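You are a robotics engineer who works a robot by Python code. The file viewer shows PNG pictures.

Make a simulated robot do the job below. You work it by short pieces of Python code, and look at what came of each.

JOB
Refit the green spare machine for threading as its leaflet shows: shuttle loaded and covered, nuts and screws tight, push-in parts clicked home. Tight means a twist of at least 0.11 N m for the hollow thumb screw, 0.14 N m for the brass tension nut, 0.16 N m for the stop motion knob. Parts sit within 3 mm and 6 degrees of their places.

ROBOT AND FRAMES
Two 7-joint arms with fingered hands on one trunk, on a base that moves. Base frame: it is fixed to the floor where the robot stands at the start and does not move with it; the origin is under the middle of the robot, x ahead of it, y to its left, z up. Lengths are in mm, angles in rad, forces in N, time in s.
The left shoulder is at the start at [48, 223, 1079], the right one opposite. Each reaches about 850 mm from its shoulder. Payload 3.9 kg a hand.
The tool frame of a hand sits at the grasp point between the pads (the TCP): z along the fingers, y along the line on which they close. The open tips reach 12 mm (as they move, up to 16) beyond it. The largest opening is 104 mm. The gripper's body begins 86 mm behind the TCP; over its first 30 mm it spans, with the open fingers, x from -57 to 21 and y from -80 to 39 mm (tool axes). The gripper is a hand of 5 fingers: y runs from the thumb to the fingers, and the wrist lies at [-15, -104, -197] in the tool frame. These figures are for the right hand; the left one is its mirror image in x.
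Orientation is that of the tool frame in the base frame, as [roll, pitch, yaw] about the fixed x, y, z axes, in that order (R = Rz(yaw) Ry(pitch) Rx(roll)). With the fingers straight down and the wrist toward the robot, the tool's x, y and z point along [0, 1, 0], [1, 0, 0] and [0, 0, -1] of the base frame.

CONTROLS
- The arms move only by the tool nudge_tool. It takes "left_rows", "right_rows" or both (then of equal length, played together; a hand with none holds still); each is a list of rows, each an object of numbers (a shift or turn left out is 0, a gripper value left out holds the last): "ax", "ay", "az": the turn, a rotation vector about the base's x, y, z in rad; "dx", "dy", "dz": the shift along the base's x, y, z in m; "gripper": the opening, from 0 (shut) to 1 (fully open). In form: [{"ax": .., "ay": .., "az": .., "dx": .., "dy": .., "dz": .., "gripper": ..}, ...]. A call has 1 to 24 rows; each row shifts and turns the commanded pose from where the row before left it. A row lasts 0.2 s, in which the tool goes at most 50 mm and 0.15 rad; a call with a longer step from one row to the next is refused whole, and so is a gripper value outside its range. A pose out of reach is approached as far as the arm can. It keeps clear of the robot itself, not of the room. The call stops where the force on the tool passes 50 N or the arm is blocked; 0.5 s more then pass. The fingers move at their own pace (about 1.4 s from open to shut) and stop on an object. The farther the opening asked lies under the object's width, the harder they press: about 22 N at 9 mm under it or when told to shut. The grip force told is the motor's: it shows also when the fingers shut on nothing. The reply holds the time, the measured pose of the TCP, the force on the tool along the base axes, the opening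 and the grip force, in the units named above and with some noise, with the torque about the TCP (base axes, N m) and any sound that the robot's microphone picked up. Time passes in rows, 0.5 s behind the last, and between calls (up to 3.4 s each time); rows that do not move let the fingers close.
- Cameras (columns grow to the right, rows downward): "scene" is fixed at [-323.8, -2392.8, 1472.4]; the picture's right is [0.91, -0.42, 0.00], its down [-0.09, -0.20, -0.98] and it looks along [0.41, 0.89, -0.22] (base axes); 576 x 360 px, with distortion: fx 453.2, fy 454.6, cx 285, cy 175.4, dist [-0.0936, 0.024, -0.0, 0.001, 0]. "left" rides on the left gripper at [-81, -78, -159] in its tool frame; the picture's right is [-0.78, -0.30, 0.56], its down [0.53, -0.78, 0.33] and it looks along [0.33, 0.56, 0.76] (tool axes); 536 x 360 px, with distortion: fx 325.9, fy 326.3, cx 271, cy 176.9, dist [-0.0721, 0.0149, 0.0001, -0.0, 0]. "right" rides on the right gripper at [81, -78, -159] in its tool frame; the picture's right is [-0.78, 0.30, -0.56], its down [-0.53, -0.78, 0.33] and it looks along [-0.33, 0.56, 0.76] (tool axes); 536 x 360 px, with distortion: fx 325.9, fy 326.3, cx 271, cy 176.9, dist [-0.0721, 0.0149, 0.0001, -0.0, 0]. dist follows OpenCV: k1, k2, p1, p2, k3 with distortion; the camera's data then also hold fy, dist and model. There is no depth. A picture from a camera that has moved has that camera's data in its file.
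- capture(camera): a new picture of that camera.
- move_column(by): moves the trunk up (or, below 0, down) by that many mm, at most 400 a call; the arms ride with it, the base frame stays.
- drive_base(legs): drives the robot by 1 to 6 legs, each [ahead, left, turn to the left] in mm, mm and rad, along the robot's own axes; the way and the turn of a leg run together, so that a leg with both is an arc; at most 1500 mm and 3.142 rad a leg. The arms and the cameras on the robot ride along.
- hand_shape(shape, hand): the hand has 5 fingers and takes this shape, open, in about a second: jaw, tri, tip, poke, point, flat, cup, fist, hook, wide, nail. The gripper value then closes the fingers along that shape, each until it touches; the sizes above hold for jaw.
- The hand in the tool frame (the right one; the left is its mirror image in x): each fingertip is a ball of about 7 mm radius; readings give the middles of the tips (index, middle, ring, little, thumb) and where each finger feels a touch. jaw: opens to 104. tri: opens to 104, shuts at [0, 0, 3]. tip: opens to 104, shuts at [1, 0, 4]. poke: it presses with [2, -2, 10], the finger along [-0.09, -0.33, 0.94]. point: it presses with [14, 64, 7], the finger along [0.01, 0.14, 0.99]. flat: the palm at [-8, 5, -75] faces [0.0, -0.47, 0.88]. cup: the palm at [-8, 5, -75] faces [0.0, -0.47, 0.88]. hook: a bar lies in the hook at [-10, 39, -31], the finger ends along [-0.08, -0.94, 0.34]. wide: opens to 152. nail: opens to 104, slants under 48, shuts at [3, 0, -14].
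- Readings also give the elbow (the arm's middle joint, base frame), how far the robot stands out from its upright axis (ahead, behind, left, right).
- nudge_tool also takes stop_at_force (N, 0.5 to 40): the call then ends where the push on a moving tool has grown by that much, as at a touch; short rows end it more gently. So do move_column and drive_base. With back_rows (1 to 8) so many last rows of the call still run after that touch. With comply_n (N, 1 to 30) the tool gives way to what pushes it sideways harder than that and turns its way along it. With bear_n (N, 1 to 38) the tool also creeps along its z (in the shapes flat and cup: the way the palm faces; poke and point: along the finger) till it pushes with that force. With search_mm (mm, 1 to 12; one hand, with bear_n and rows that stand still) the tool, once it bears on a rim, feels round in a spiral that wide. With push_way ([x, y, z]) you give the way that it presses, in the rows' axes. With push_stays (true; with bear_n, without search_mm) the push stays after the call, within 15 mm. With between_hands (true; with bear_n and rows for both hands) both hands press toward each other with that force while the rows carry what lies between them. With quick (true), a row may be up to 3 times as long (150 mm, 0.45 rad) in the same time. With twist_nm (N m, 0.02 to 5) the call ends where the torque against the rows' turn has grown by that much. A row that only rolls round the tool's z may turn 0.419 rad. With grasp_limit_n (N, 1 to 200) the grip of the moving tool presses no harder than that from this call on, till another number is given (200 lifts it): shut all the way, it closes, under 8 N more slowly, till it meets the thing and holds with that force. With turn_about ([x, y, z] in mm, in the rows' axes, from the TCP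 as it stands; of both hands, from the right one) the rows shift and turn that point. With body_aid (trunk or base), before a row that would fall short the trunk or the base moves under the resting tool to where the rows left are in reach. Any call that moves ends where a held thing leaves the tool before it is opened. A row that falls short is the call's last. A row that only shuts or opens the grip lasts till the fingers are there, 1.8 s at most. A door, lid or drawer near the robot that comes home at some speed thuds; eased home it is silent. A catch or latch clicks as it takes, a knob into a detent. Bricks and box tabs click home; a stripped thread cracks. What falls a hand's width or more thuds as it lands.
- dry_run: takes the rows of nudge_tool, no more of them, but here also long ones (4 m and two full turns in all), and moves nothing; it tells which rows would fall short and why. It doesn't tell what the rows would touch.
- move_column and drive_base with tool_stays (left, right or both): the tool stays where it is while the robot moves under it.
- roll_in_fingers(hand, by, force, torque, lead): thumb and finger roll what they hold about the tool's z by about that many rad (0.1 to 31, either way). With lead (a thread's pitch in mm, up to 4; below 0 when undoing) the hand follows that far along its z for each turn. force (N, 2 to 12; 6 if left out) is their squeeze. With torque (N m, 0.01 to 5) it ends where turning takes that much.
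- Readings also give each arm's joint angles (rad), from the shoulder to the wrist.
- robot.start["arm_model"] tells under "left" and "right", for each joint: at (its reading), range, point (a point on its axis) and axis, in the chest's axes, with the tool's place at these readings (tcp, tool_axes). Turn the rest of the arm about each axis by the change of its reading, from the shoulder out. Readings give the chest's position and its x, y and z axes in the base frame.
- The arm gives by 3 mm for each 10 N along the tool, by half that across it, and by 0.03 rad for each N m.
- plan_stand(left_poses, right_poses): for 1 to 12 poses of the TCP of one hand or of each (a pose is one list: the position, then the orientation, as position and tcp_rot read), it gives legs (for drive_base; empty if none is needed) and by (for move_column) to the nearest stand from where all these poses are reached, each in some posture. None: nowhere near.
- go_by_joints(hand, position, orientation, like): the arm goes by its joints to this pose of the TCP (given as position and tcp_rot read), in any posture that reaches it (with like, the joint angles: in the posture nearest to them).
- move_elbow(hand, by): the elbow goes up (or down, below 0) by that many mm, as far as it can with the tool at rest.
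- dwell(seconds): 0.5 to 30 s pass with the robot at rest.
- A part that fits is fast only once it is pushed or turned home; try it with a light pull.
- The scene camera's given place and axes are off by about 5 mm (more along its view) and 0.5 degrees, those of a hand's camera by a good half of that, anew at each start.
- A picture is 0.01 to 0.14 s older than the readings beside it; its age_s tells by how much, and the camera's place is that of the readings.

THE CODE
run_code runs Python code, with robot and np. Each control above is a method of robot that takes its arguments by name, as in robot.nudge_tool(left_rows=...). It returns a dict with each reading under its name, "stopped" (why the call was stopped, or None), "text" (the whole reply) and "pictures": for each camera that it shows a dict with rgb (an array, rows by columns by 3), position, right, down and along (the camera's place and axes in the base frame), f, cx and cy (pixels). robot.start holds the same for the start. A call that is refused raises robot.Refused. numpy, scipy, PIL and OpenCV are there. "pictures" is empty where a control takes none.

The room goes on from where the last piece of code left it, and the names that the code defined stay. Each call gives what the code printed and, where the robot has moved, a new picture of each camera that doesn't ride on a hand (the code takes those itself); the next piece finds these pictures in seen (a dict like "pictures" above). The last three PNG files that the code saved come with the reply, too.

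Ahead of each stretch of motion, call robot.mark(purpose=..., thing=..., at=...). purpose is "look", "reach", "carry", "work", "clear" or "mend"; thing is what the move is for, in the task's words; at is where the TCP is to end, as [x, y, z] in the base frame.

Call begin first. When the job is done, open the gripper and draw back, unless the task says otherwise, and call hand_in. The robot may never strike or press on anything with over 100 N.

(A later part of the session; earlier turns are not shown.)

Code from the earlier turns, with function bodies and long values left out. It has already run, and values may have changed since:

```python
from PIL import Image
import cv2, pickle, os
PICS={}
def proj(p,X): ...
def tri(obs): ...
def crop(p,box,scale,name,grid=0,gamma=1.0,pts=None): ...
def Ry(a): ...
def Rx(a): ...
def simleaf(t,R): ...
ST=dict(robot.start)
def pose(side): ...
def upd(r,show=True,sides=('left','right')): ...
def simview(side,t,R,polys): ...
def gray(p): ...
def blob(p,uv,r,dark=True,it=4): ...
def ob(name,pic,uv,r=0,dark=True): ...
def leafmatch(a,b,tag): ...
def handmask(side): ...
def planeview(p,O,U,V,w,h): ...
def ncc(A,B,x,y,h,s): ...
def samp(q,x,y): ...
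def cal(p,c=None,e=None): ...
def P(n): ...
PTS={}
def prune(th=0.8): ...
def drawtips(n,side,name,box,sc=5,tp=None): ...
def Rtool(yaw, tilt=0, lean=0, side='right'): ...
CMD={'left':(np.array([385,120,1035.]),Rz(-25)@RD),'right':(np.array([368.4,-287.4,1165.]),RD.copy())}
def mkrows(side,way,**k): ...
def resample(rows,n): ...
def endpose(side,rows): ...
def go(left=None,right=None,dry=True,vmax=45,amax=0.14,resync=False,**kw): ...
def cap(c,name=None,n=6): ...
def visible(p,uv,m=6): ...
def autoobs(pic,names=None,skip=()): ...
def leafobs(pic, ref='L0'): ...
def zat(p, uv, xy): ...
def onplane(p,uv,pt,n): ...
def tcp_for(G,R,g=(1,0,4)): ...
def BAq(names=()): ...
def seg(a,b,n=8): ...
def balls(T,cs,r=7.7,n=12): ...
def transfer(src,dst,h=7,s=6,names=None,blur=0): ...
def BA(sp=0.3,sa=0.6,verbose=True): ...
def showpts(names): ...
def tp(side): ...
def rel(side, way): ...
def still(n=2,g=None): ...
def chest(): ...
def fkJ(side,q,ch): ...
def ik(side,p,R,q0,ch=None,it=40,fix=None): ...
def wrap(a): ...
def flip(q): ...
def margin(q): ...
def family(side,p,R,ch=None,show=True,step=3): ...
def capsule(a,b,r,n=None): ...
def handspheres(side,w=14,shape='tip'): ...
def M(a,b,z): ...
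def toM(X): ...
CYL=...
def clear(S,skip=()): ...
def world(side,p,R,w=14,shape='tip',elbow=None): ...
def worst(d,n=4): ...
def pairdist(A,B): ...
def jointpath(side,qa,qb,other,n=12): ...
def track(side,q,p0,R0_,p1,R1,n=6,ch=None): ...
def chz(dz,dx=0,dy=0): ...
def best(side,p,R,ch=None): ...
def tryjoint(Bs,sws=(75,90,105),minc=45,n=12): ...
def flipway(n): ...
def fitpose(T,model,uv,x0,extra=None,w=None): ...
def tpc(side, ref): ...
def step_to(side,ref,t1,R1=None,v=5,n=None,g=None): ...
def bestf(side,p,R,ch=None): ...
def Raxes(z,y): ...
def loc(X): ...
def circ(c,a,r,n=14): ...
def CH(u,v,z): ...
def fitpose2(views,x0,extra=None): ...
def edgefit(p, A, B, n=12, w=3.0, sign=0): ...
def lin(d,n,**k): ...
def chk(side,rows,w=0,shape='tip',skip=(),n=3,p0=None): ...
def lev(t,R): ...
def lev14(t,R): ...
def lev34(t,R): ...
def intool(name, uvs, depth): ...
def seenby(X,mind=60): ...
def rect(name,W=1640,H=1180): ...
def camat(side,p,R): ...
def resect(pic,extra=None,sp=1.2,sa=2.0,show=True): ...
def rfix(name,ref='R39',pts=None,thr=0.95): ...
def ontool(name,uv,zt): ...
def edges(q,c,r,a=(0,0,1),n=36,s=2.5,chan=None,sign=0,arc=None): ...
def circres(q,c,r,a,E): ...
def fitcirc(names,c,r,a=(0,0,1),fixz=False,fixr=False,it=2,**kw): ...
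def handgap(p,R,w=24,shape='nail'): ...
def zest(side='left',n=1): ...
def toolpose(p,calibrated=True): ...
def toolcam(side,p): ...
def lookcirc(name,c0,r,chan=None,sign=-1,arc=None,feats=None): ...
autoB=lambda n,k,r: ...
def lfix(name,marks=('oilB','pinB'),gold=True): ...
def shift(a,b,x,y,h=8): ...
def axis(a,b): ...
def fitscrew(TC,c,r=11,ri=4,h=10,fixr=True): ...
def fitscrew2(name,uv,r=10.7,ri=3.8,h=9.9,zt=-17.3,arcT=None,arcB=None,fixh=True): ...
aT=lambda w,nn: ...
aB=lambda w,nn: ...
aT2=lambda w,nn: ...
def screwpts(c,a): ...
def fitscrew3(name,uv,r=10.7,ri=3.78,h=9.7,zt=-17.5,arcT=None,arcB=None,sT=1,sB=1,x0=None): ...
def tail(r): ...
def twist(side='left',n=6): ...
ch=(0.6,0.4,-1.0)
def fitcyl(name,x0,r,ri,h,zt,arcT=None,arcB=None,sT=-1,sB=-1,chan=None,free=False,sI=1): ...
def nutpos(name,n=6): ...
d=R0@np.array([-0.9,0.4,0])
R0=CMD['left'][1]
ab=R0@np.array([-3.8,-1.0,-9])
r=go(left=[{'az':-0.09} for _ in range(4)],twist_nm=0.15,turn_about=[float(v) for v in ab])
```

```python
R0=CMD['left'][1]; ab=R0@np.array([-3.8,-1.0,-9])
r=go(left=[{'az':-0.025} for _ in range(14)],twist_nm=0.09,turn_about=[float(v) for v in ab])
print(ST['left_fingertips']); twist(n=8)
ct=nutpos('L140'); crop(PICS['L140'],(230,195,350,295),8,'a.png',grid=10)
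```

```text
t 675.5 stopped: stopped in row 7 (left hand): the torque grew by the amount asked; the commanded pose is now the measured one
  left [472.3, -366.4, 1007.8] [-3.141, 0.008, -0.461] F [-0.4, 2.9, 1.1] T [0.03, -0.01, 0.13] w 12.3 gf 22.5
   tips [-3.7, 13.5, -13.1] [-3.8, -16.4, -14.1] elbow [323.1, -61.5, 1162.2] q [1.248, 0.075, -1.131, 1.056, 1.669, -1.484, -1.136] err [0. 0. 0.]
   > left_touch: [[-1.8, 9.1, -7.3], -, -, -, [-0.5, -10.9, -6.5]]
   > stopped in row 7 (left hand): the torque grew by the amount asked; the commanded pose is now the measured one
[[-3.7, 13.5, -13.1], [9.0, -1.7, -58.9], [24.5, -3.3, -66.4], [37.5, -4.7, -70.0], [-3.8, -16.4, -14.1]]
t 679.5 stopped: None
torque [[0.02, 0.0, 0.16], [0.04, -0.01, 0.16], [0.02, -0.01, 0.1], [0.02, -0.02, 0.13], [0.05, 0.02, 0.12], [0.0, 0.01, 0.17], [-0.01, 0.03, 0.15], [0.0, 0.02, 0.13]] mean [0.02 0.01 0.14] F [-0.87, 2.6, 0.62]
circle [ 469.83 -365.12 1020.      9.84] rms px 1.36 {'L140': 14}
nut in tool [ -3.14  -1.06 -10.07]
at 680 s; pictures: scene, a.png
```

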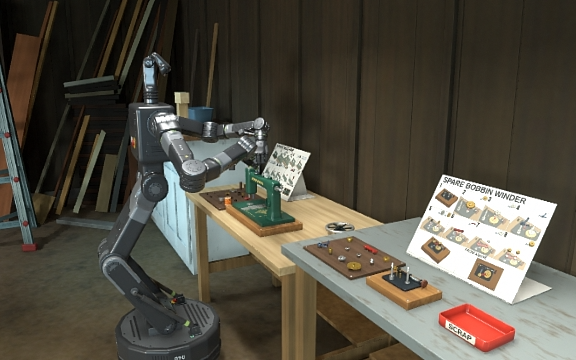

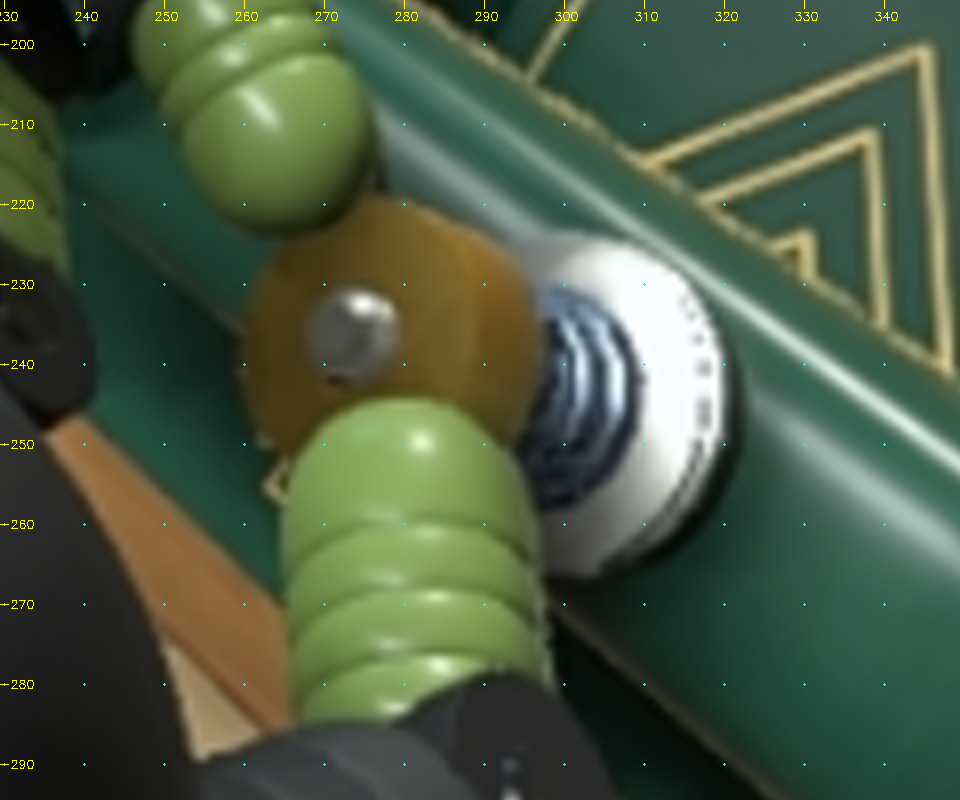

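```python
R0=CMD['left'][1]; ab=R0@np.array([-3.6,-1.0,-9])
r=go(left=[{'az':-0.025} for _ in range(2)],turn_about=[float(v) for v in ab])
print(ST['left_fingertips']); twist(n=8)
```

```text
t 680.2 stopped: None
  left [472.6, -366.5, 1007.9] [-3.139, 0.011, -0.51] F [-0.8, 2.4, 0.6] T [0.0, 0.0, 0.17] w 12.7 gf 22.2
   tips [-3.7, 13.5, -13.1] [-2.9, -16.2, -15.2] elbow [322.8, -66.9, 1161.8] q [1.257, 0.056, -1.129, 1.018, 1.681, -1.513, -1.19] err [ 0.3 -0.1  0.1]
   > left_touch: [[-4.0, 9.0, -7.1], -, -, -, [-2.2, -9.6, -7.8]]
[[-3.7, 13.5, -13.1], [9.0, -1.7, -58.9], [24.5, -3.3, -66.4], [37.5, -4.7, -70.0], [-2.9, -16.2, -15.2]]
t 684.2 stopped: None
torque [[-0.04, -0.02, 0.15], [-0.01, -0.03, 0.13], [-0.02, 0.0, 0.15], [0.01, -0.02, 0.12], [0.03, 0.02, 0.13], [0.02, -0.02, 0.12], [0.01, -0.02, 0.11], [0.05, 0.0, 0.14]] mean [ 0.01 -0.01  0.13] F [-0.56, 1.87, 0.72]
at 684 s; pictures: scene
```

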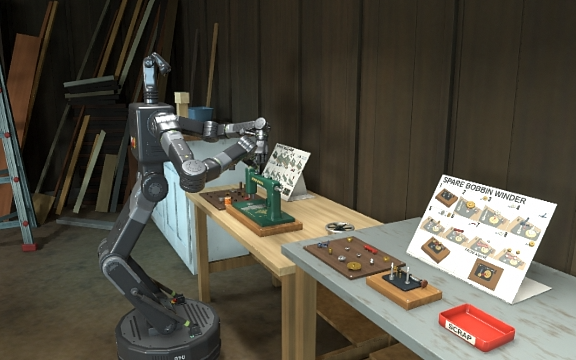

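```python
robot.mark(purpose='mend',thing='brass tension nut',at=[469,-365,1018])
r=go(left=[{'gripper':0.24}],grasp_limit_n=200)
t0,_=tp('left'); R0=CMD['left'][1]; print(t0)
RU=Rtool(-52,0,0,'left'); gT=np.array([0.3,0.8,0]); tU=np.array([468.2,-365,0])-RU@gT; tU[2]=1046
way=rel('left',[(t0+[0,0,24],R0,None,12),(tU,RU,None,30)])
r=go(left=mkrows('left',way,amax=0.15))
Rr=cap('right','R94',16)
r=robot.hand_shape(shape='tri',hand='left'); upd(r,sides=('left',))
r=go(left=[{'gripper':0.26}]+lin((0,0,-17),2))
ct=nutpos('L141'); crop(PICS['L141'],(230,195,350,295),8,'a.png',grid=10)
def nuth(k):
    im=PICS[k]['rgb']; y=(im[...,0]-im[...,2]); pr=y[179:192,246:272].mean(0); pr=np.clip(pr-np.percentile(pr,10),0,None); return (pr*np.arange(246,272)).sum()/pr.sum()
print([(k,round(nuth(k),2)) for k in('R86','R88','R91','R94')])
```

```text
t 685.7 stopped: None
  left [472.7, -366.9, 1007.6] [-3.138, 0.01, -0.514] F [0.2, 0.0, 0.0] T [-0.04, 0.01, -0.03] w 25.6 gf 0.1
   tips [-2.2, 20.1, -13.1] [-1.5, -20.6, -15.7] elbow [323.9, -66.8, 1161.6] q [1.257, 0.054, -1.129, 1.014, 1.681, -1.515, -1.196] err [ 0.4 -0.5 -0.2]
   > left_mean force: [-0.31, 0.5, 0.42]
   > right_mean force: [0.13, -0.02, 0.01]
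[ 471.5 -368.2 1009.1]
t 688.2 stopped: None
  left [467.4, -362.4, 1044.9] [3.141, -0.001, 0.661] F [-0.2, 0.1, -1.4] T [0.0, -0.03, -0.02] w 25.7 gf 0.0
   tips [-2.2, 20.1, -13.1] [-1.5, -20.6, -15.7] elbow [314.5, 4.3, 1162.7] q [1.237, 0.281, -1.196, 1.674, 1.028, -1.265, 0.38] err [-0.87  0.36  0.2 ]
t 689.1 stopped: None
  left [467.4, -362.3, 1044.6] [-3.141, 0.0, 0.658] F [0.1, 0.6, -0.1] T [0.02, 0.01, -0.02] w 93.9 gf 0.0
t 691.6 stopped: None
  left [467.2, -362.9, 1026.5] [-3.141, 0.0, 0.658] F [0.7, -0.2, 0.3] T [0.04, 0.01, -0.02] w 26.5 gf 0.1
   tips [-8.5, 19.9, 4.3] [0.1, -21.1, 3.0] elbow [311.9, 3.1, 1152.0] q [1.21, 0.281, -1.211, 1.67, 1.004, -1.239, 0.375] err [-1.07 -0.14 -1.2 ]
circle [ 467.52 -365.9  1020.      9.84] rms px 0.11 {'L141': 14}
nut in tool [-0.31  1.93  9.83]
[('R86', np.float64(258.79)), ('R88', np.float64(258.75)), ('R91', np.float64(258.73)), ('R94', np.float64(258.63))]
at 692 s; pictures: scene, a.png
```

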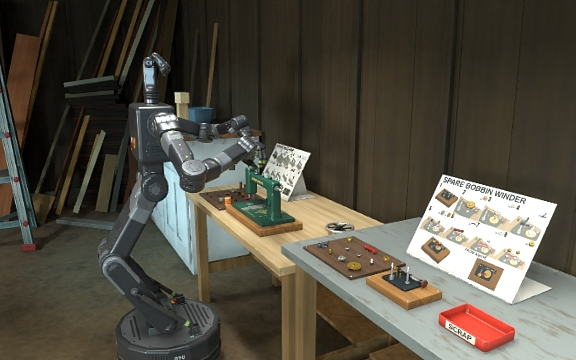

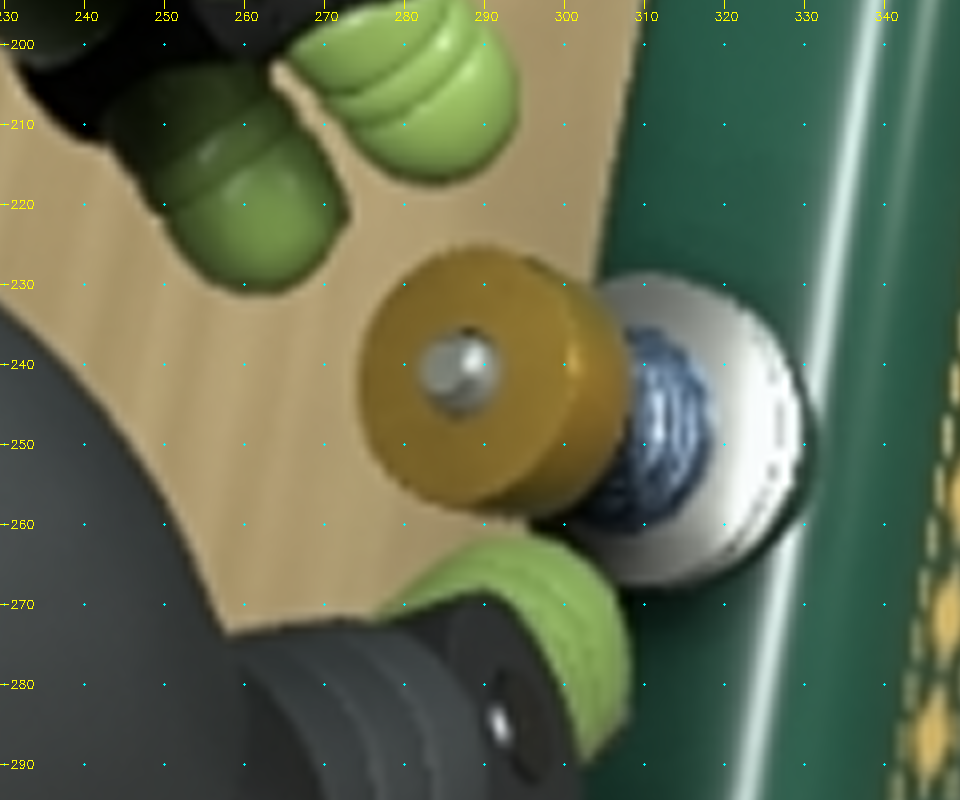

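```python
p0,R0=CMD['left']; d=R0@np.r_[ct[:2]-gT[:2],0]
robot.mark(purpose='work',thing='brass tension nut',at=[468,-365,1018])
r=go(left=mkrows('left',[(p0+d+[0,0,-4],R0,None,6),(p0+d+[0,0,-11.6],R0,None,8)])+[{'gripper':0.0}]+still(1),grasp_limit_n=7)
print(ST['left_fingertips'])
ab=R0@np.array([0.3,0.8,3.5])
if abs(np.array(r['left_wrist_force'])).max()<3.5:
    r=go(left=[{'gripper':0.0}]+[{'az':-0.14} for _ in range(4)],twist_nm=0.2,turn_about=[float(v) for v in ab],grasp_limit_n=19)
    print(ST['left_fingertips']); twist(n=4)
L=cap('left','L142',6); crop(L,(230,195,350,295),8,'a.png',grid=10)
```

```text
t 693.6 stopped: None
  left [468.9, -363.7, 1017.4] [-3.141, 0.0, 0.658] F [0.4, -0.7, -0.2] T [-0.05, -0.01, -0.05] w 11.2 gf 7.4
   tips [-8.8, 12.3, 4.6] [-0.4, -14.7, 3.2] elbow [309.9, 1.7, 1145.1] q [1.192, 0.281, -1.22, 1.663, 0.988, -1.223, 0.372] err [0.42 0.32 1.3 ]
   > left_mean force: [0.69, -0.94, 0.25]
   > left_touch: [[-5.7, 8.2, 4.5], [7.4, 9.5, 4.1], -, -, [-0.4, -9.3, 3.7]]
   > right_mean force: [0.31, 0.1, 0.11]
[[-8.8, 12.3, 4.6], [8.8, 13.0, 4.0], [25.4, -6.9, -59.0], [35.5, -8.2, -64.7], [-0.4, -14.7, 3.2]]
t 695.1 stopped: None
  left [466.9, -363.5, 1015.6] [3.138, -0.001, 0.102] F [1.6, 0.0, 0.3] T [-0.02, 0.0, 0.12] w 9.5 gf 19.3
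   tips [-8.1, 11.7, 3.6] [-5.6, -12.4, 3.3] elbow [311.9, -4.1, 1150.3] q [1.208, 0.253, -1.169, 1.449, 1.419, -1.204, -0.41] err [-1.58  0.52 -0.5 ]
   > left_touch: [[-5.7, 8.0, 3.5], [7.4, 8.1, 3.4], -, -, [-4.1, -8.2, 3.1]]
[[-8.1, 11.7, 3.6], [10.0, 9.5, 3.0], [24.7, -5.9, -64.8], [37.7, -5.8, -70.1], [-5.6, -12.4, 3.3]]
t 697.1 stopped: None
torque [[-0.02, 0.02, 0.08], [0.0, -0.02, 0.12], [-0.02, -0.03, 0.13], [-0.02, -0.03, 0.12]] mean [-0.01 -0.01  0.11] F [-4.53, 1.11, 0.68]
at 697 s; pictures: scene, a.png
```

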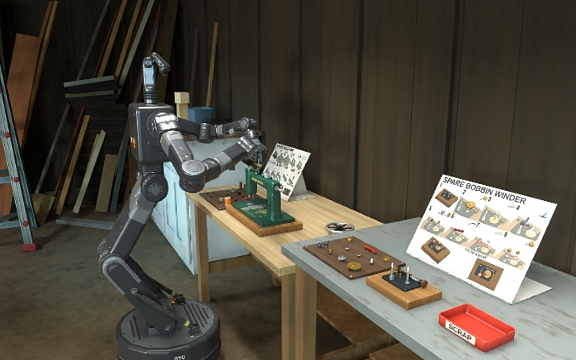

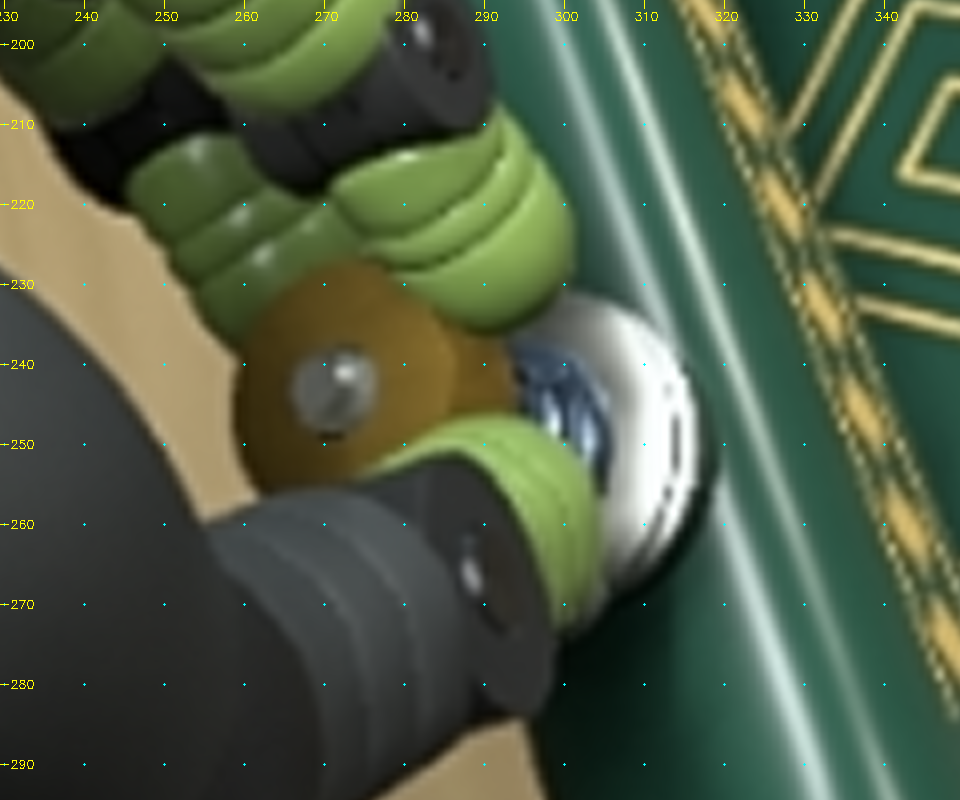

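```python
robot.mark(purpose='clear',thing='brass tension nut',at=[468,-365,1046])
r=go(left=[{'gripper':0.27}],grasp_limit_n=200)
CYL['nut']=(468.5,-365,9.84,1020)
def views(X,n=12,half=25,sc=6,f='a.png',cams=('left','right'),cols=4,minidx=0):
    lst=[]
    for k,p in PICS.items():
        if p.get('cam') not in cams: continue
        T=P(k); d=(np.array(X)-T['position'])@T['along']
        if d>50:
            uv=proj(T,X)[0]
            if 15<uv[0]<520 and 15<uv[1]<345 and visible(T,uv,10): lst.append((round(d),k,uv.round(),T['position']))
    lst.sort(key=lambda x:x[0]); sel=[]
    for l in lst:
        if all(np.linalg.norm(l[3]-s[3])>25 for s in sel): sel.append(l)
    sel=sel[:n]; ims=[]
    for d,k,uv,_ in sel:
        u,v=uv.astype(int); im=crop(PICS[k],(u-half,v-half,u+half,v+half),sc,None,grid=20); cv2.putText(im,k,(5,im.shape[0]-8),0,0.6,(255,255,0),1); ims.append(im)
    while len(ims)%cols: ims.append(np.zeros_like(ims[0]))
    Image.fromarray(np.vstack([np.hstack(ims[i:i+cols]) for i in range(0,len(ims),cols)])).save(f); print([(d,k) for d,k,_,_ in sel]); return [s[1] for s in sel]
vo=views((521.2,-17.7,785),f='a.png'); vp=views((575.3,24.5,805),half=50,sc=3.5,f='b.png')
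```

```text
t 699.2 stopped: None
  left [465.3, -363.6, 1016.4] [3.136, 0.002, 0.101] F [-0.4, 0.3, 0.3] T [-0.02, 0.0, 0.05] w 28.2 gf 0.1
   tips [-9.3, 21.7, 4.3] [-0.2, -23.1, 3.5] elbow [312.5, -4.1, 1149.5] q [1.206, 0.253, -1.171, 1.454, 1.419, -1.206, -0.401] err [-3.18  0.42  0.3 ]
   > left_mean force: [-3.19, 0.14, 0.22]
   > right_mean force: [-0.33, -0.09, 0.17]
[(152, 'R5'), (172, 'R4'), (200, 'L107'), (232, 'L106'), (262, 'L45'), (269, 'L95'), (284, 'L48'), (286, 'L63'), (299, 'R3'), (310, 'L54'), (342, 'L96'), (391, 'L46')]
[(175, 'R5'), (195, 'R4'), (264, 'L93'), (290, 'L92'), (302, 'L48'), (304, 'L64'), (322, 'R3'), (328, 'L54'), (409, 'L46'), (475, 'R0'), (478, 'L4'), (495, 'L0')]
at 699 s; pictures: scene, a.png, b.png
```

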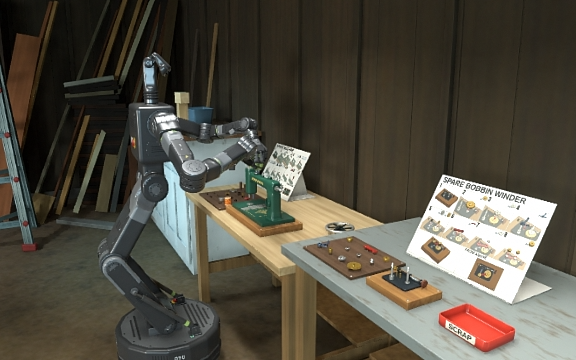

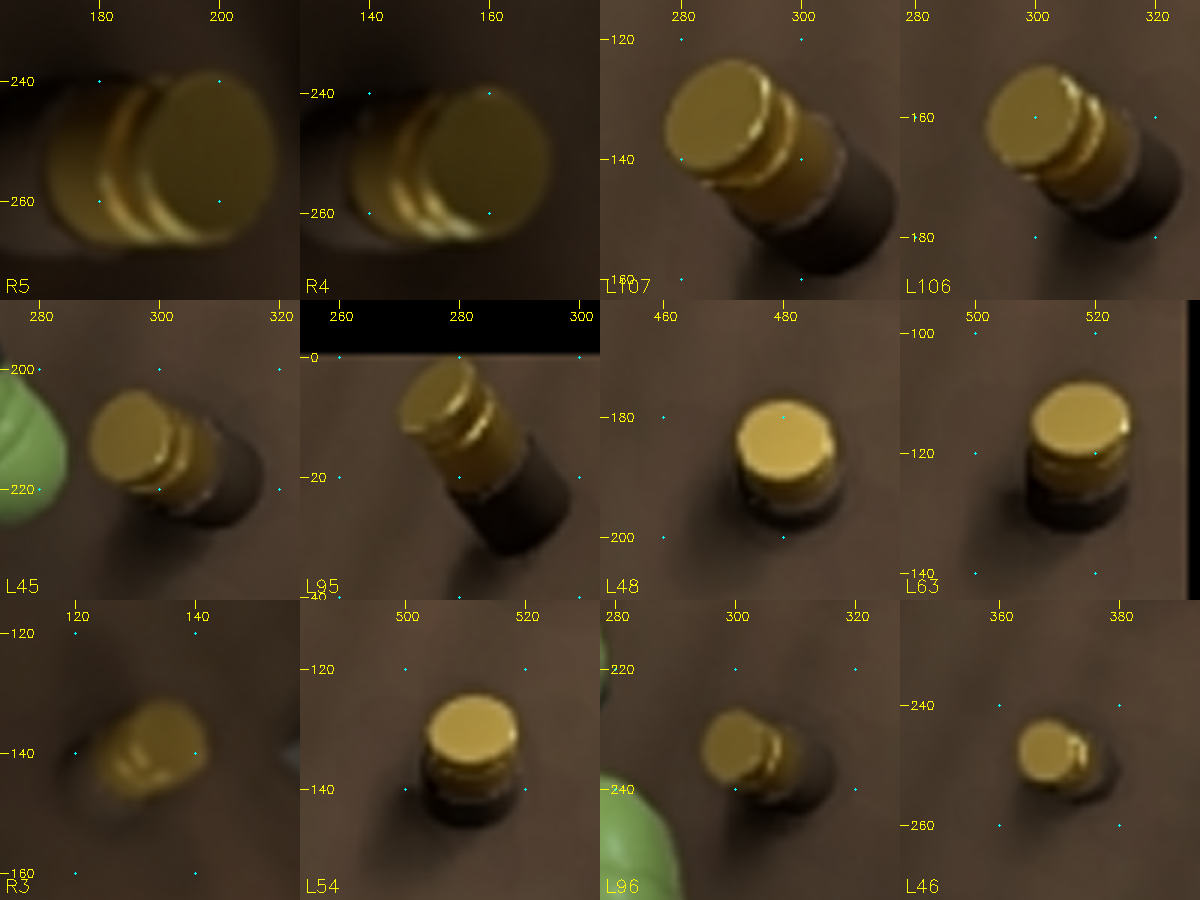

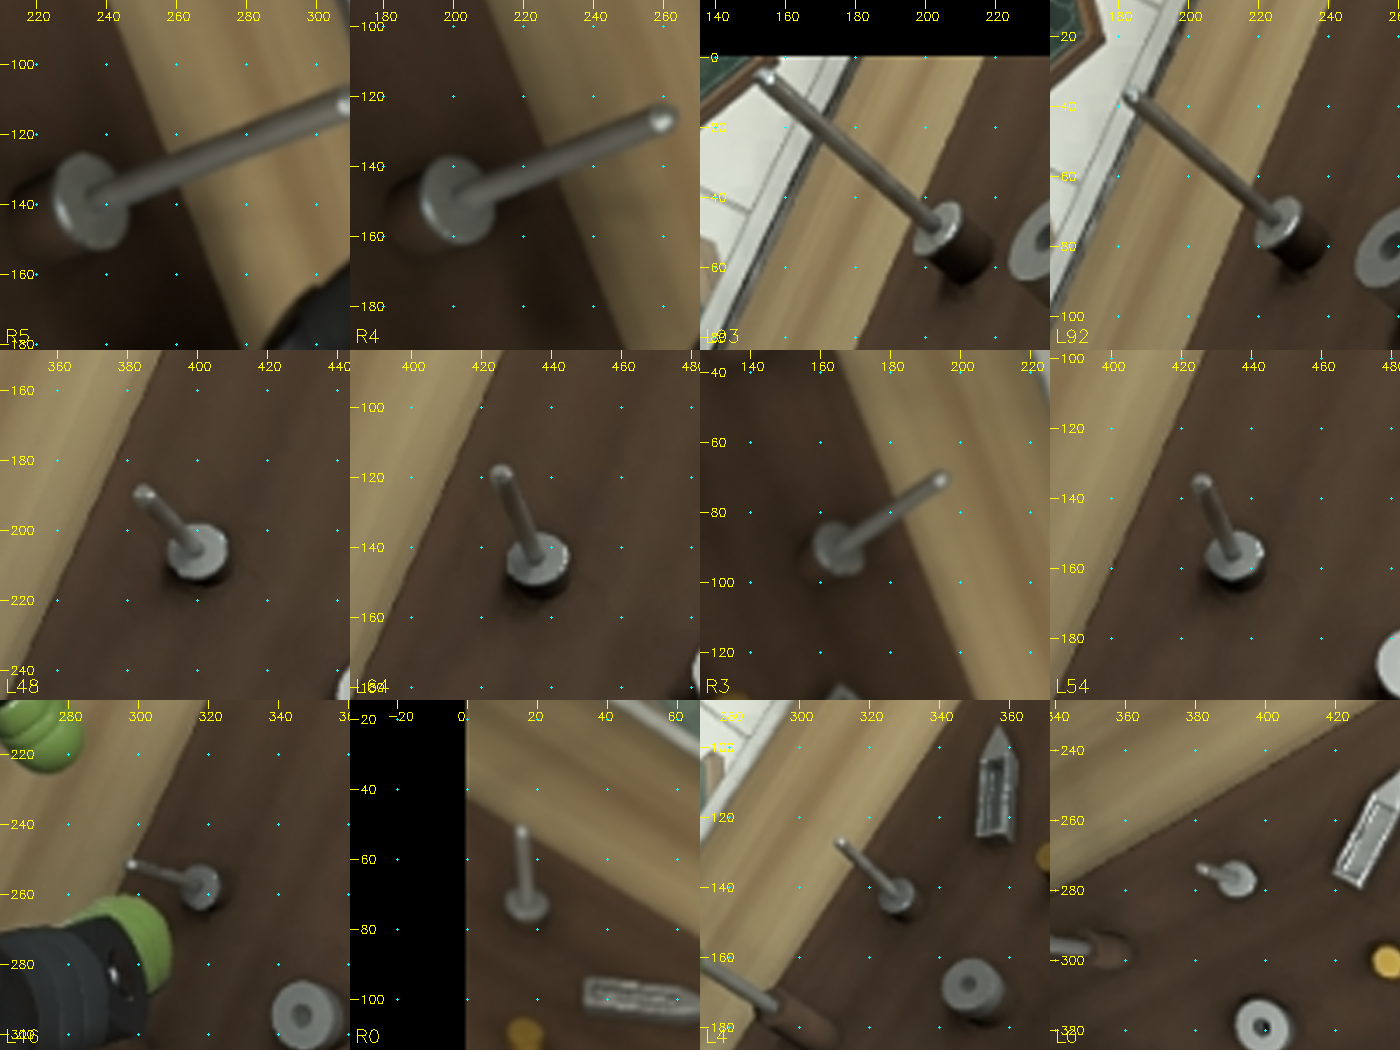

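```python
nm=['L107','L106','L45','L48','L63','L54','L96','L46','L109']
uvs={'L107':(286,132.7),'L106':(299.8,159.7),'L45':(295.3,211.5),'L48':(480.2,183.8),'L63':(517.8,114),'L54':(511,130),'L96':(300,232.8),'L46':(367.5,247.5)}
X=tri([(P(k),uv) for k,uv in uvs.items()]); print(X)
X=np.ravel(X[0] if isinstance(X,tuple) else X)[:3]
oc=fitcirc(nm,X,6,sign=-1,s=1.8,chan=ch,it=3,arc=lambda w,nn:True)
OC=oc[:3].copy()
ims=[]
for k in ['L107','L109','L106','L95']:
    u,v=proj(P(k),OC-[0,0,10])[0].astype(int)
    ims.append(crop(PICS[k],(u-25,v-25,u+25,v+25),7,None,pts=proj(P(k),np.vstack([circ(OC,(0,0,1),oc[3],12)]+[[OC+[dx,dy,-dz] for dz in(5,10,15,20,25)] for dx,dy in((-2.5,5.4),)]))))
Image.fromarray(np.hstack(ims)).save('a.png')
uvp={'R5':(235.5,139.3),'R4':(200.5,149.3),'L93':(203.5,48.5),'L92':(225.5,73),'L48':(400,205.7),'L64':(435.5,143.3),'L54':(434.5,156),'L46':(317.5,257.5)}
Xc=tri([(P(k),uv) for k,uv in uvp.items()]); print(Xc); Xc=np.ravel(Xc[0] if isinstance(Xc,tuple) else Xc)[:3]
pc=fitcirc(['L93','L92','L48','L64','L54','L46'],Xc,7.5,sign=-1,s=1.8,it=3)
uvt={'R4':(260.5,116),'L93':(154.5,6),'L92':(184,37.5),'L48':(384.5,189.5),'L64':(425.5,119.5),'L54':(425.5,135.5),'L46':(298,251.5)}
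print(tri([(P(k),uv) for k,uv in uvt.items()]))
print(PTS['oilB'],PTS['pinB'])
```

```text
(array([517.75, -17.68, 795.97]), [1.45, 0.24, 0.39, 1.36, 0.67, 0.57, 0.3, 0.8])
circle [517.87 -17.72 795.89   5.95] rms px 0.52 {'L107': 20, 'L106': 33, 'L45': 31, 'L48': 27, 'L63': 36, 'L54': 36, 'L96': 31, 'L46': 32, 'L109': 34}
(array([575.38,  25.03, 785.22]), [1.03, 0.59, 1.3, 0.64, 1.32, 0.58, 1.22, 0.74])
circle [575.3   24.98 785.13   8.03] rms px 0.54 {'L93': 35, 'L92': 35, 'L48': 33, 'L64': 33, 'L54': 34, 'L46': 34}
(array([574.84,  25.96, 838.14]), [4.39, 1.65, 1.44, 1.28, 0.41, 0.9, 1.45])
[ 472.05 -434.7   991.61] [ 476.04 -514.77  999.51]
at 699 s; pictures: a.png
```

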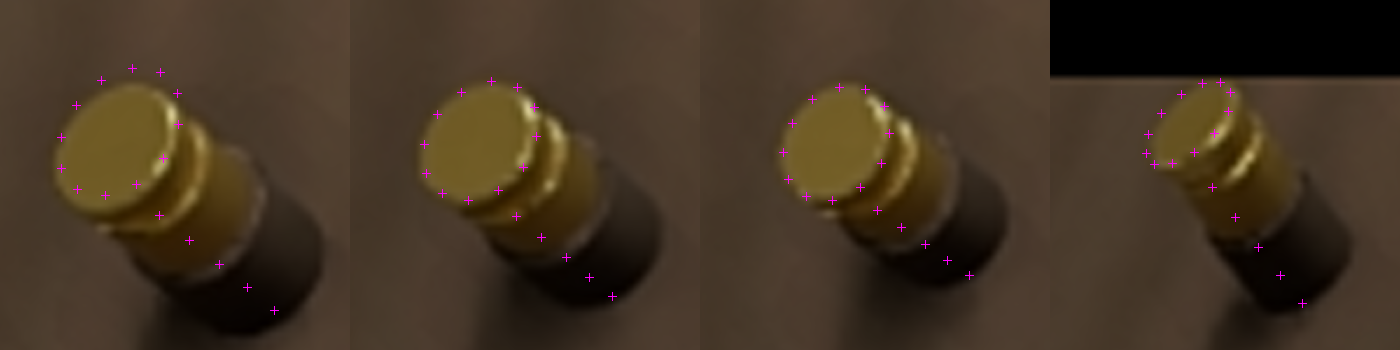

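```python
v1=views(PTS['oilB'],n=8,half=20,sc=7,f='a.png'); v2=views(PTS['pinB'],n=8,half=25,sc=6,f='b.png')
```

```text
[(191, 'L84'), (211, 'L78'), (221, 'L123'), (235, 'L141'), (239, 'L111'), (257, 'L90'), (265, 'L53'), (267, 'L115')]
[(207, 'L79'), (227, 'L132'), (245, 'L122'), (248, 'L104'), (273, 'L25'), (274, 'L138'), (299, 'L26'), (304, 'L115')]
at 699 s; pictures: a.png, b.png
```

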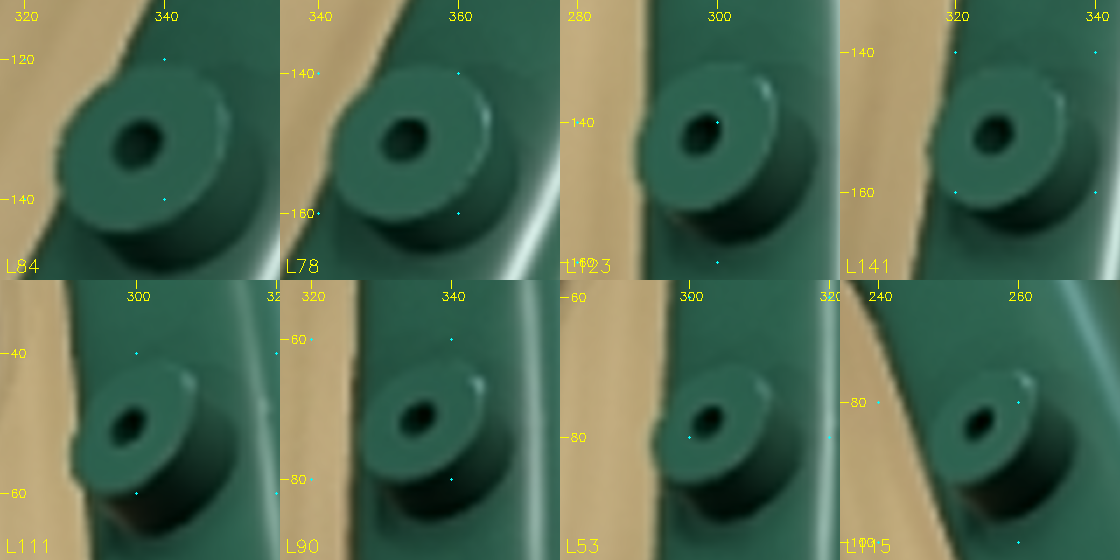

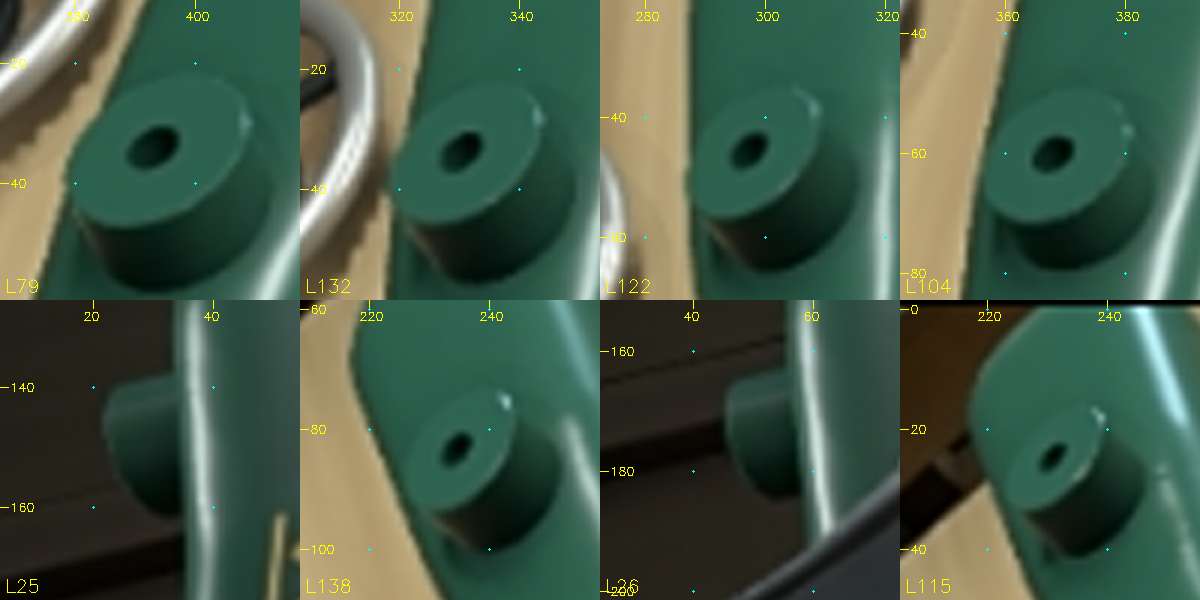

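```python
CYL['oil']=(517.9,-17.7,7,796); CYL['pin']=(575.3,25,8,838)
oB=PTS['oilB']; pB=PTS['pinB']
for nme,p in(('oil lo',oB+[2,0,-5]),('oil hi',oB+[2,0,25]),('pin lo',pB+[2,0,-8]),('pin',pB+[2,0,20]),('pin hi',pB+[2,0,60])):
    for yaw in(-55,-70,-85):
        R=Rtool(yaw,0,0,'left'); print(nme,yaw,round(handgap(p,R,12)),best('left',p,R),sorted([(round(v),k) for k,v in clear(world('left',p,R,20,'nail')).items()])[:3])
Rr=cap('right','R95',8); crop(Rr,(0,0,536,360),2,'a.png',pts=proj(P('R95'),[oB,oB+[0,0,25],pB,pB+[0,0,30],pB+[0,0,60]]))
```

```text
oil lo -55 50 (75, 0.5, [1.29, 0.1, -1.43, 1.42, 1.05, -1.03, 0.39]) [(6, 'arm'), (16, 'nut'), (19, 'stud')]
oil lo -70 61 (75, 0.5, [1.3, 0.1, -1.42, 1.32, 1.29, -0.98, -0.02]) [(6, 'arm'), (8, 'nut'), (10, 'stud')]
oil lo -85 54 (75, 0.46, [1.32, 0.06, -1.41, 1.19, 1.54, -1.02, -0.45]) [(4, 'nut'), (6, 'arm'), (6, 'stud')]
oil hi -55 60 (75, 0.5, [1.34, 0.1, -1.4, 1.44, 1.09, -1.08, 0.39]) [(26, 'nut'), (30, 'stud'), (36, 'arm')]
oil hi -70 61 (75, 0.5, [1.35, 0.1, -1.39, 1.34, 1.32, -1.03, -0.01]) [(20, 'nut'), (23, 'stud'), (36, 'arm')]
oil hi -85 56 (75, 0.47, [1.36, 0.06, -1.38, 1.21, 1.56, -1.06, -0.42]) [(16, 'nut'), (20, 'stud'), (36, 'arm')]
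pin lo -55 -17 (75, 0.25, [1.33, -0.16, -1.45, 1.12, 1.07, -1.0, 0.36]) [(11, 'arm'), (13, 'pillar'), (56, 'shaft')]
pin lo -70 3 (75, 0.24, [1.34, -0.16, -1.43, 1.02, 1.32, -0.95, -0.06]) [(11, 'arm'), (13, 'pillar'), (53, 'shaft')]
pin lo -85 27 (75, 0.19, [1.36, -0.21, -1.42, 0.86, 1.59, -1.0, -0.52]) [(11, 'arm'), (13, 'pillar'), (53, 'shaft')]
pin -55 9 (75, 0.25, [1.37, -0.15, -1.41, 1.14, 1.1, -1.04, 0.36]) [(39, 'arm'), (41, 'pillar'), (79, 'shaft')]
pin -70 21 (75, 0.24, [1.38, -0.16, -1.4, 1.04, 1.34, -1.0, -0.05]) [(39, 'arm'), (41, 'pillar'), (77, 'shaft')]
pin -85 42 (75, 0.2, [1.4, -0.21, -1.39, 0.88, 1.59, -1.04, -0.49]) [(39, 'arm'), (41, 'pillar'), (77, 'shaft')]
pin hi -55 25 (75, 0.24, [1.43, -0.16, -1.37, 1.15, 1.14, -1.11, 0.36]) [(79, 'arm'), (81, 'pillar'), (114, 'nut')]
pin hi -70 37 (75, 0.24, [1.44, -0.16, -1.36, 1.05, 1.37, -1.06, -0.04]) [(79, 'arm'), (81, 'pillar'), (109, 'nut')]
pin hi -85 50 (75, 0.2, [1.46, -0.2, -1.35, 0.89, 1.61, -1.1, -0.46]) [(79, 'arm'), (81, 'pillar'), (107, 'nut')]
at 699 s; pictures: a.png
```

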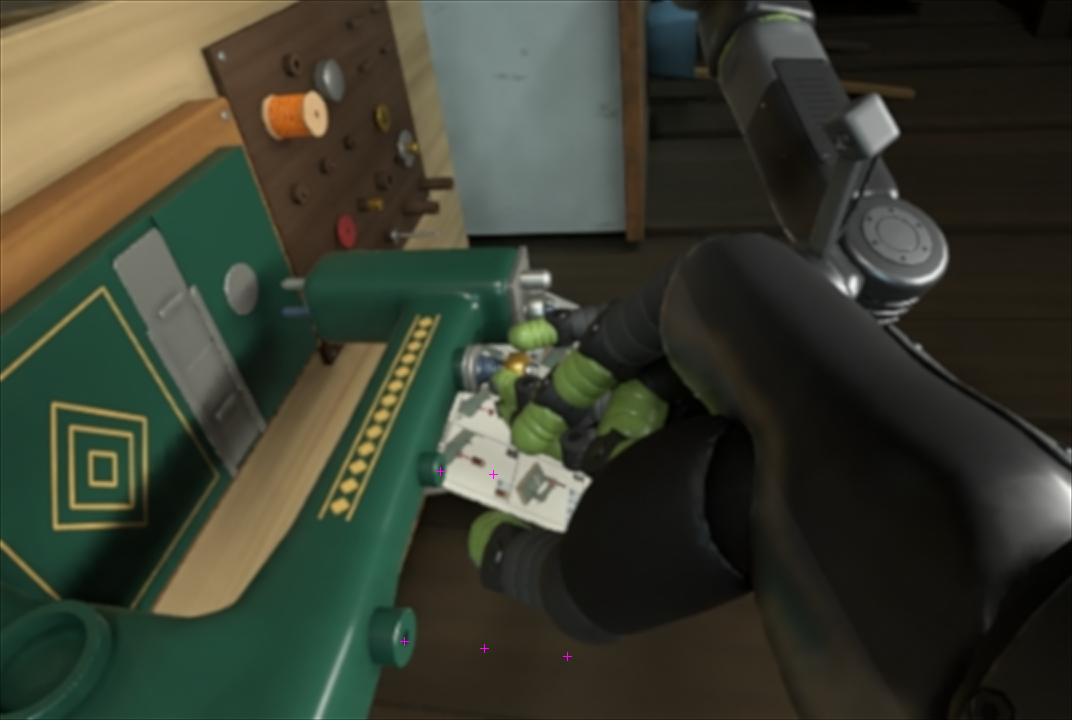

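```python
t0,_=tp('left'); R0=CMD['left'][1]
RO=Rtool(-52,0,0,'left'); gO=np.array([-2.5,-1.0,0]); tO=OC-RO@gO; tO[2]=850
way=rel('left',[(t0+[0,0,28],R0,None,14),((505,-250,1055),Rtool(-70,0,0,'left'),None,45),((520,-90,950),RO,None,48),((520,-25,880),RO,None,48),(tO,RO,None,30)])
rows=mkrows('left',way)
print(sorted([(round(v),k) for k,v in clear(world('left',tO,RO,104,'nail')).items()])[:3])
if chk('left',rows,28,'tri',skip=('stud',)):
    robot.mark(purpose='reach',thing='brass oil cup',at=[519,-17,778])
    r=go(left=rows); cap('right','R96',16); print(nuth('R96'))
    r=robot.hand_shape(shape='nail',hand='left'); upd(r,sides=('left',))
    r=go(left=[{'gripper':0.22}]+lin((0,0,-46),3))
    L=cap('left','L143',6); crop(L,(220,190,340,310),8,'a.png',grid=10); crop(PICS['R96'],(225,125,305,215),10,'b.png')
    c=fitcirc(['L143'],OC,5.95,fixz=True,fixr=True,sign=-1,s=4,chan=ch,it=3,arc=lambda w,nn: nn[0]<0.3); tt,RR=toolpose(L); ct=RR.T@(c[:3]-tt); print(tt,ct)
```

```text
[(46, 'pin'), (74, 'oil'), (77, 'felt')]
13 rows; least clearance [('nut', (4, 1)), ('pbar', (13, 3)), ('tscrew', (17, 3)), ('nbar', (19, 3)), ('head', (22, 1))]
every row is in reach
t 702.5 stopped: None
  left [523.9, -14.0, 848.9] [-3.142, -0.005, 0.658] F [-0.2, 0.6, -0.3] T [0.0, 0.0, -0.04] w 27.7 gf 0.1
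   tips [-8.7, 20.9, 4.3] [0.1, -22.2, 2.8] elbow [184.6, 166.5, 1107.8] q [0.812, 0.845, -1.011, 1.306, 1.541, -0.871, -0.737] err [0.4  2.14 0.06]
258.3929573707987
t 703.4 stopped: None
  left [523.0, -13.8, 847.2] [-3.142, -0.006, 0.658] F [0.5, 0.4, 0.1] T [0.0, -0.02, 0.06] w 96.8 gf 0.2
t 706.3 stopped: None
  left [524.2, -14.0, 802.4] [-3.142, -0.005, 0.658] F [-0.2, -0.9, 0.0] T [0.0, -0.01, 0.01] w 23.7 gf 0.1
   tips [-2.6, 18.5, -14.1] [-2.1, -20.5, -15.3] elbow [188.5, 147.4, 1083.0] q [0.761, 0.771, -1.002, 1.176, 1.56, -0.82, -0.85] err [ 0.7   2.14 -0.44]
circle [518.81 -16.23 795.89   5.95] rms px 0.11 {'L143': 21}
[524.71 -14.49 803.62] [-5.76 -2.23  7.71]
at 706 s; pictures: scene, a.png, b.png
```

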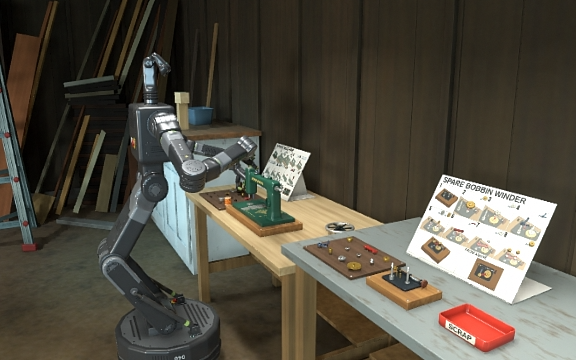

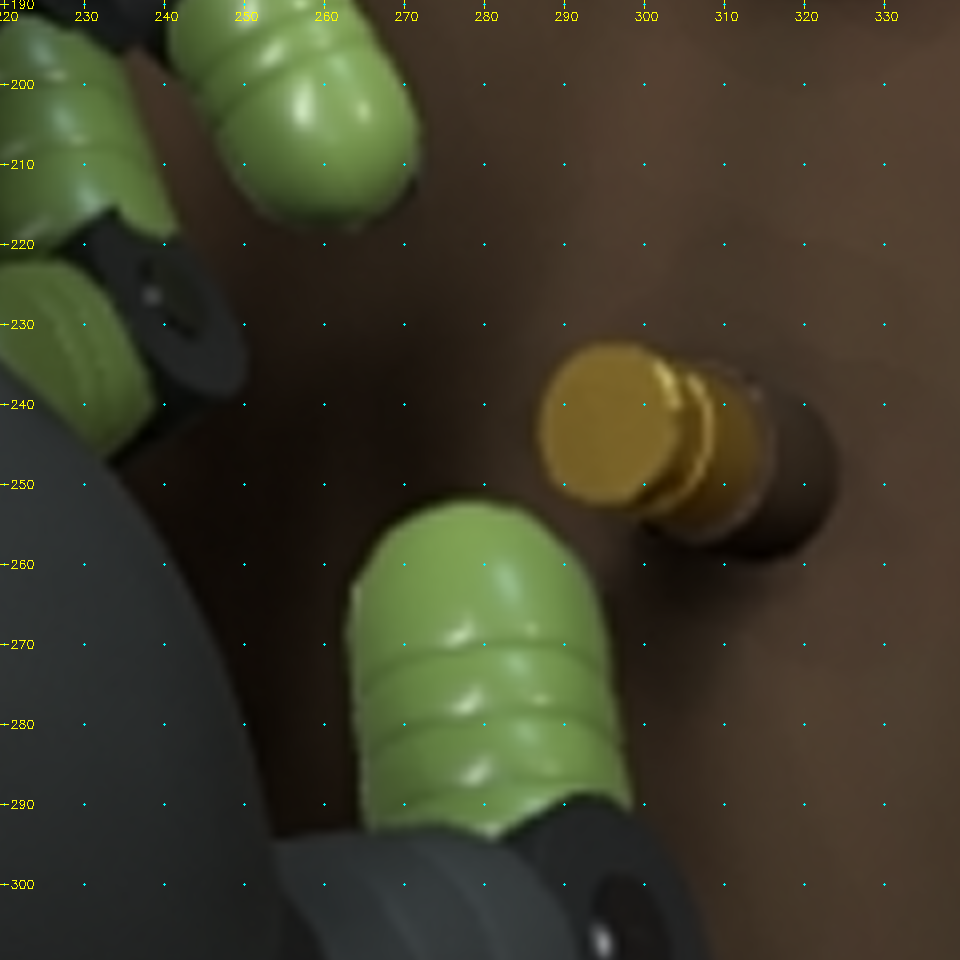

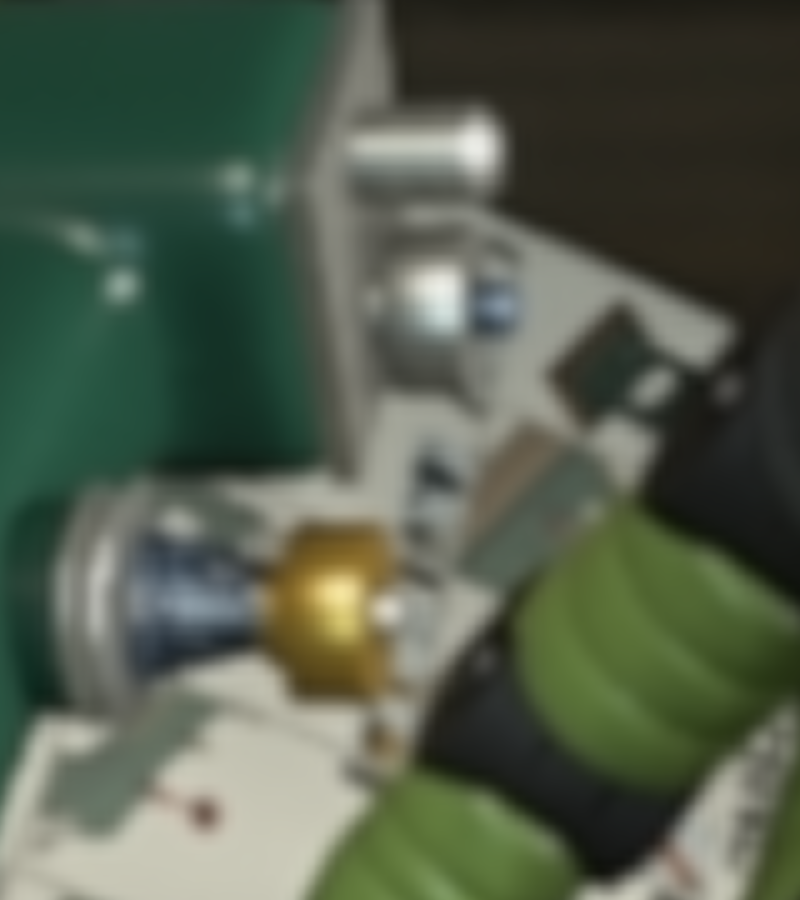

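```python
gO=np.array([-2.3,-0.8,0]); p0,R0=CMD['left']; d=R0@np.r_[ct[:2]-gO[:2],0]
r=go(left=mkrows('left',[(p0+d+[0,0,-10],R0,None,10),(p0+d+[0,0,-26.3],R0,None,8.2)]))
L=cap('left','L144',6); crop(L,(220,190,340,310),8,'a.png',grid=10)
c=fitcirc(['L144'],OC+[1,1.5,0],5.95,fixz=True,fixr=True,sign=-1,s=4,chan=ch,it=3,arc=lambda w,nn: nn[0]<0.3); tt,RR=toolpose(L); ct=RR.T@(c[:3]-tt); print(tt,ct)
```

```text
t 708.1 stopped: None
  left [518.8, -15.8, 776.2] [-3.142, -0.006, 0.658] F [1.2, -0.1, -0.9] T [-0.01, -0.02, 0.01] w 23.7 gf 0.0
   tips [-2.6, 18.5, -14.1] [-2.1, -20.5, -15.3] elbow [191.2, 140.9, 1074.0] q [0.724, 0.738, -0.997, 1.124, 1.567, -0.787, -0.902] err [-1.1   1.34 -0.34]
circle [521.18 -18.46 795.89   5.95] rms px 0.28 {'L144': 21}
[521.24 -17.61 779.01] [ -0.47   0.65 -16.88]
at 708 s; pictures: scene, a.png
```

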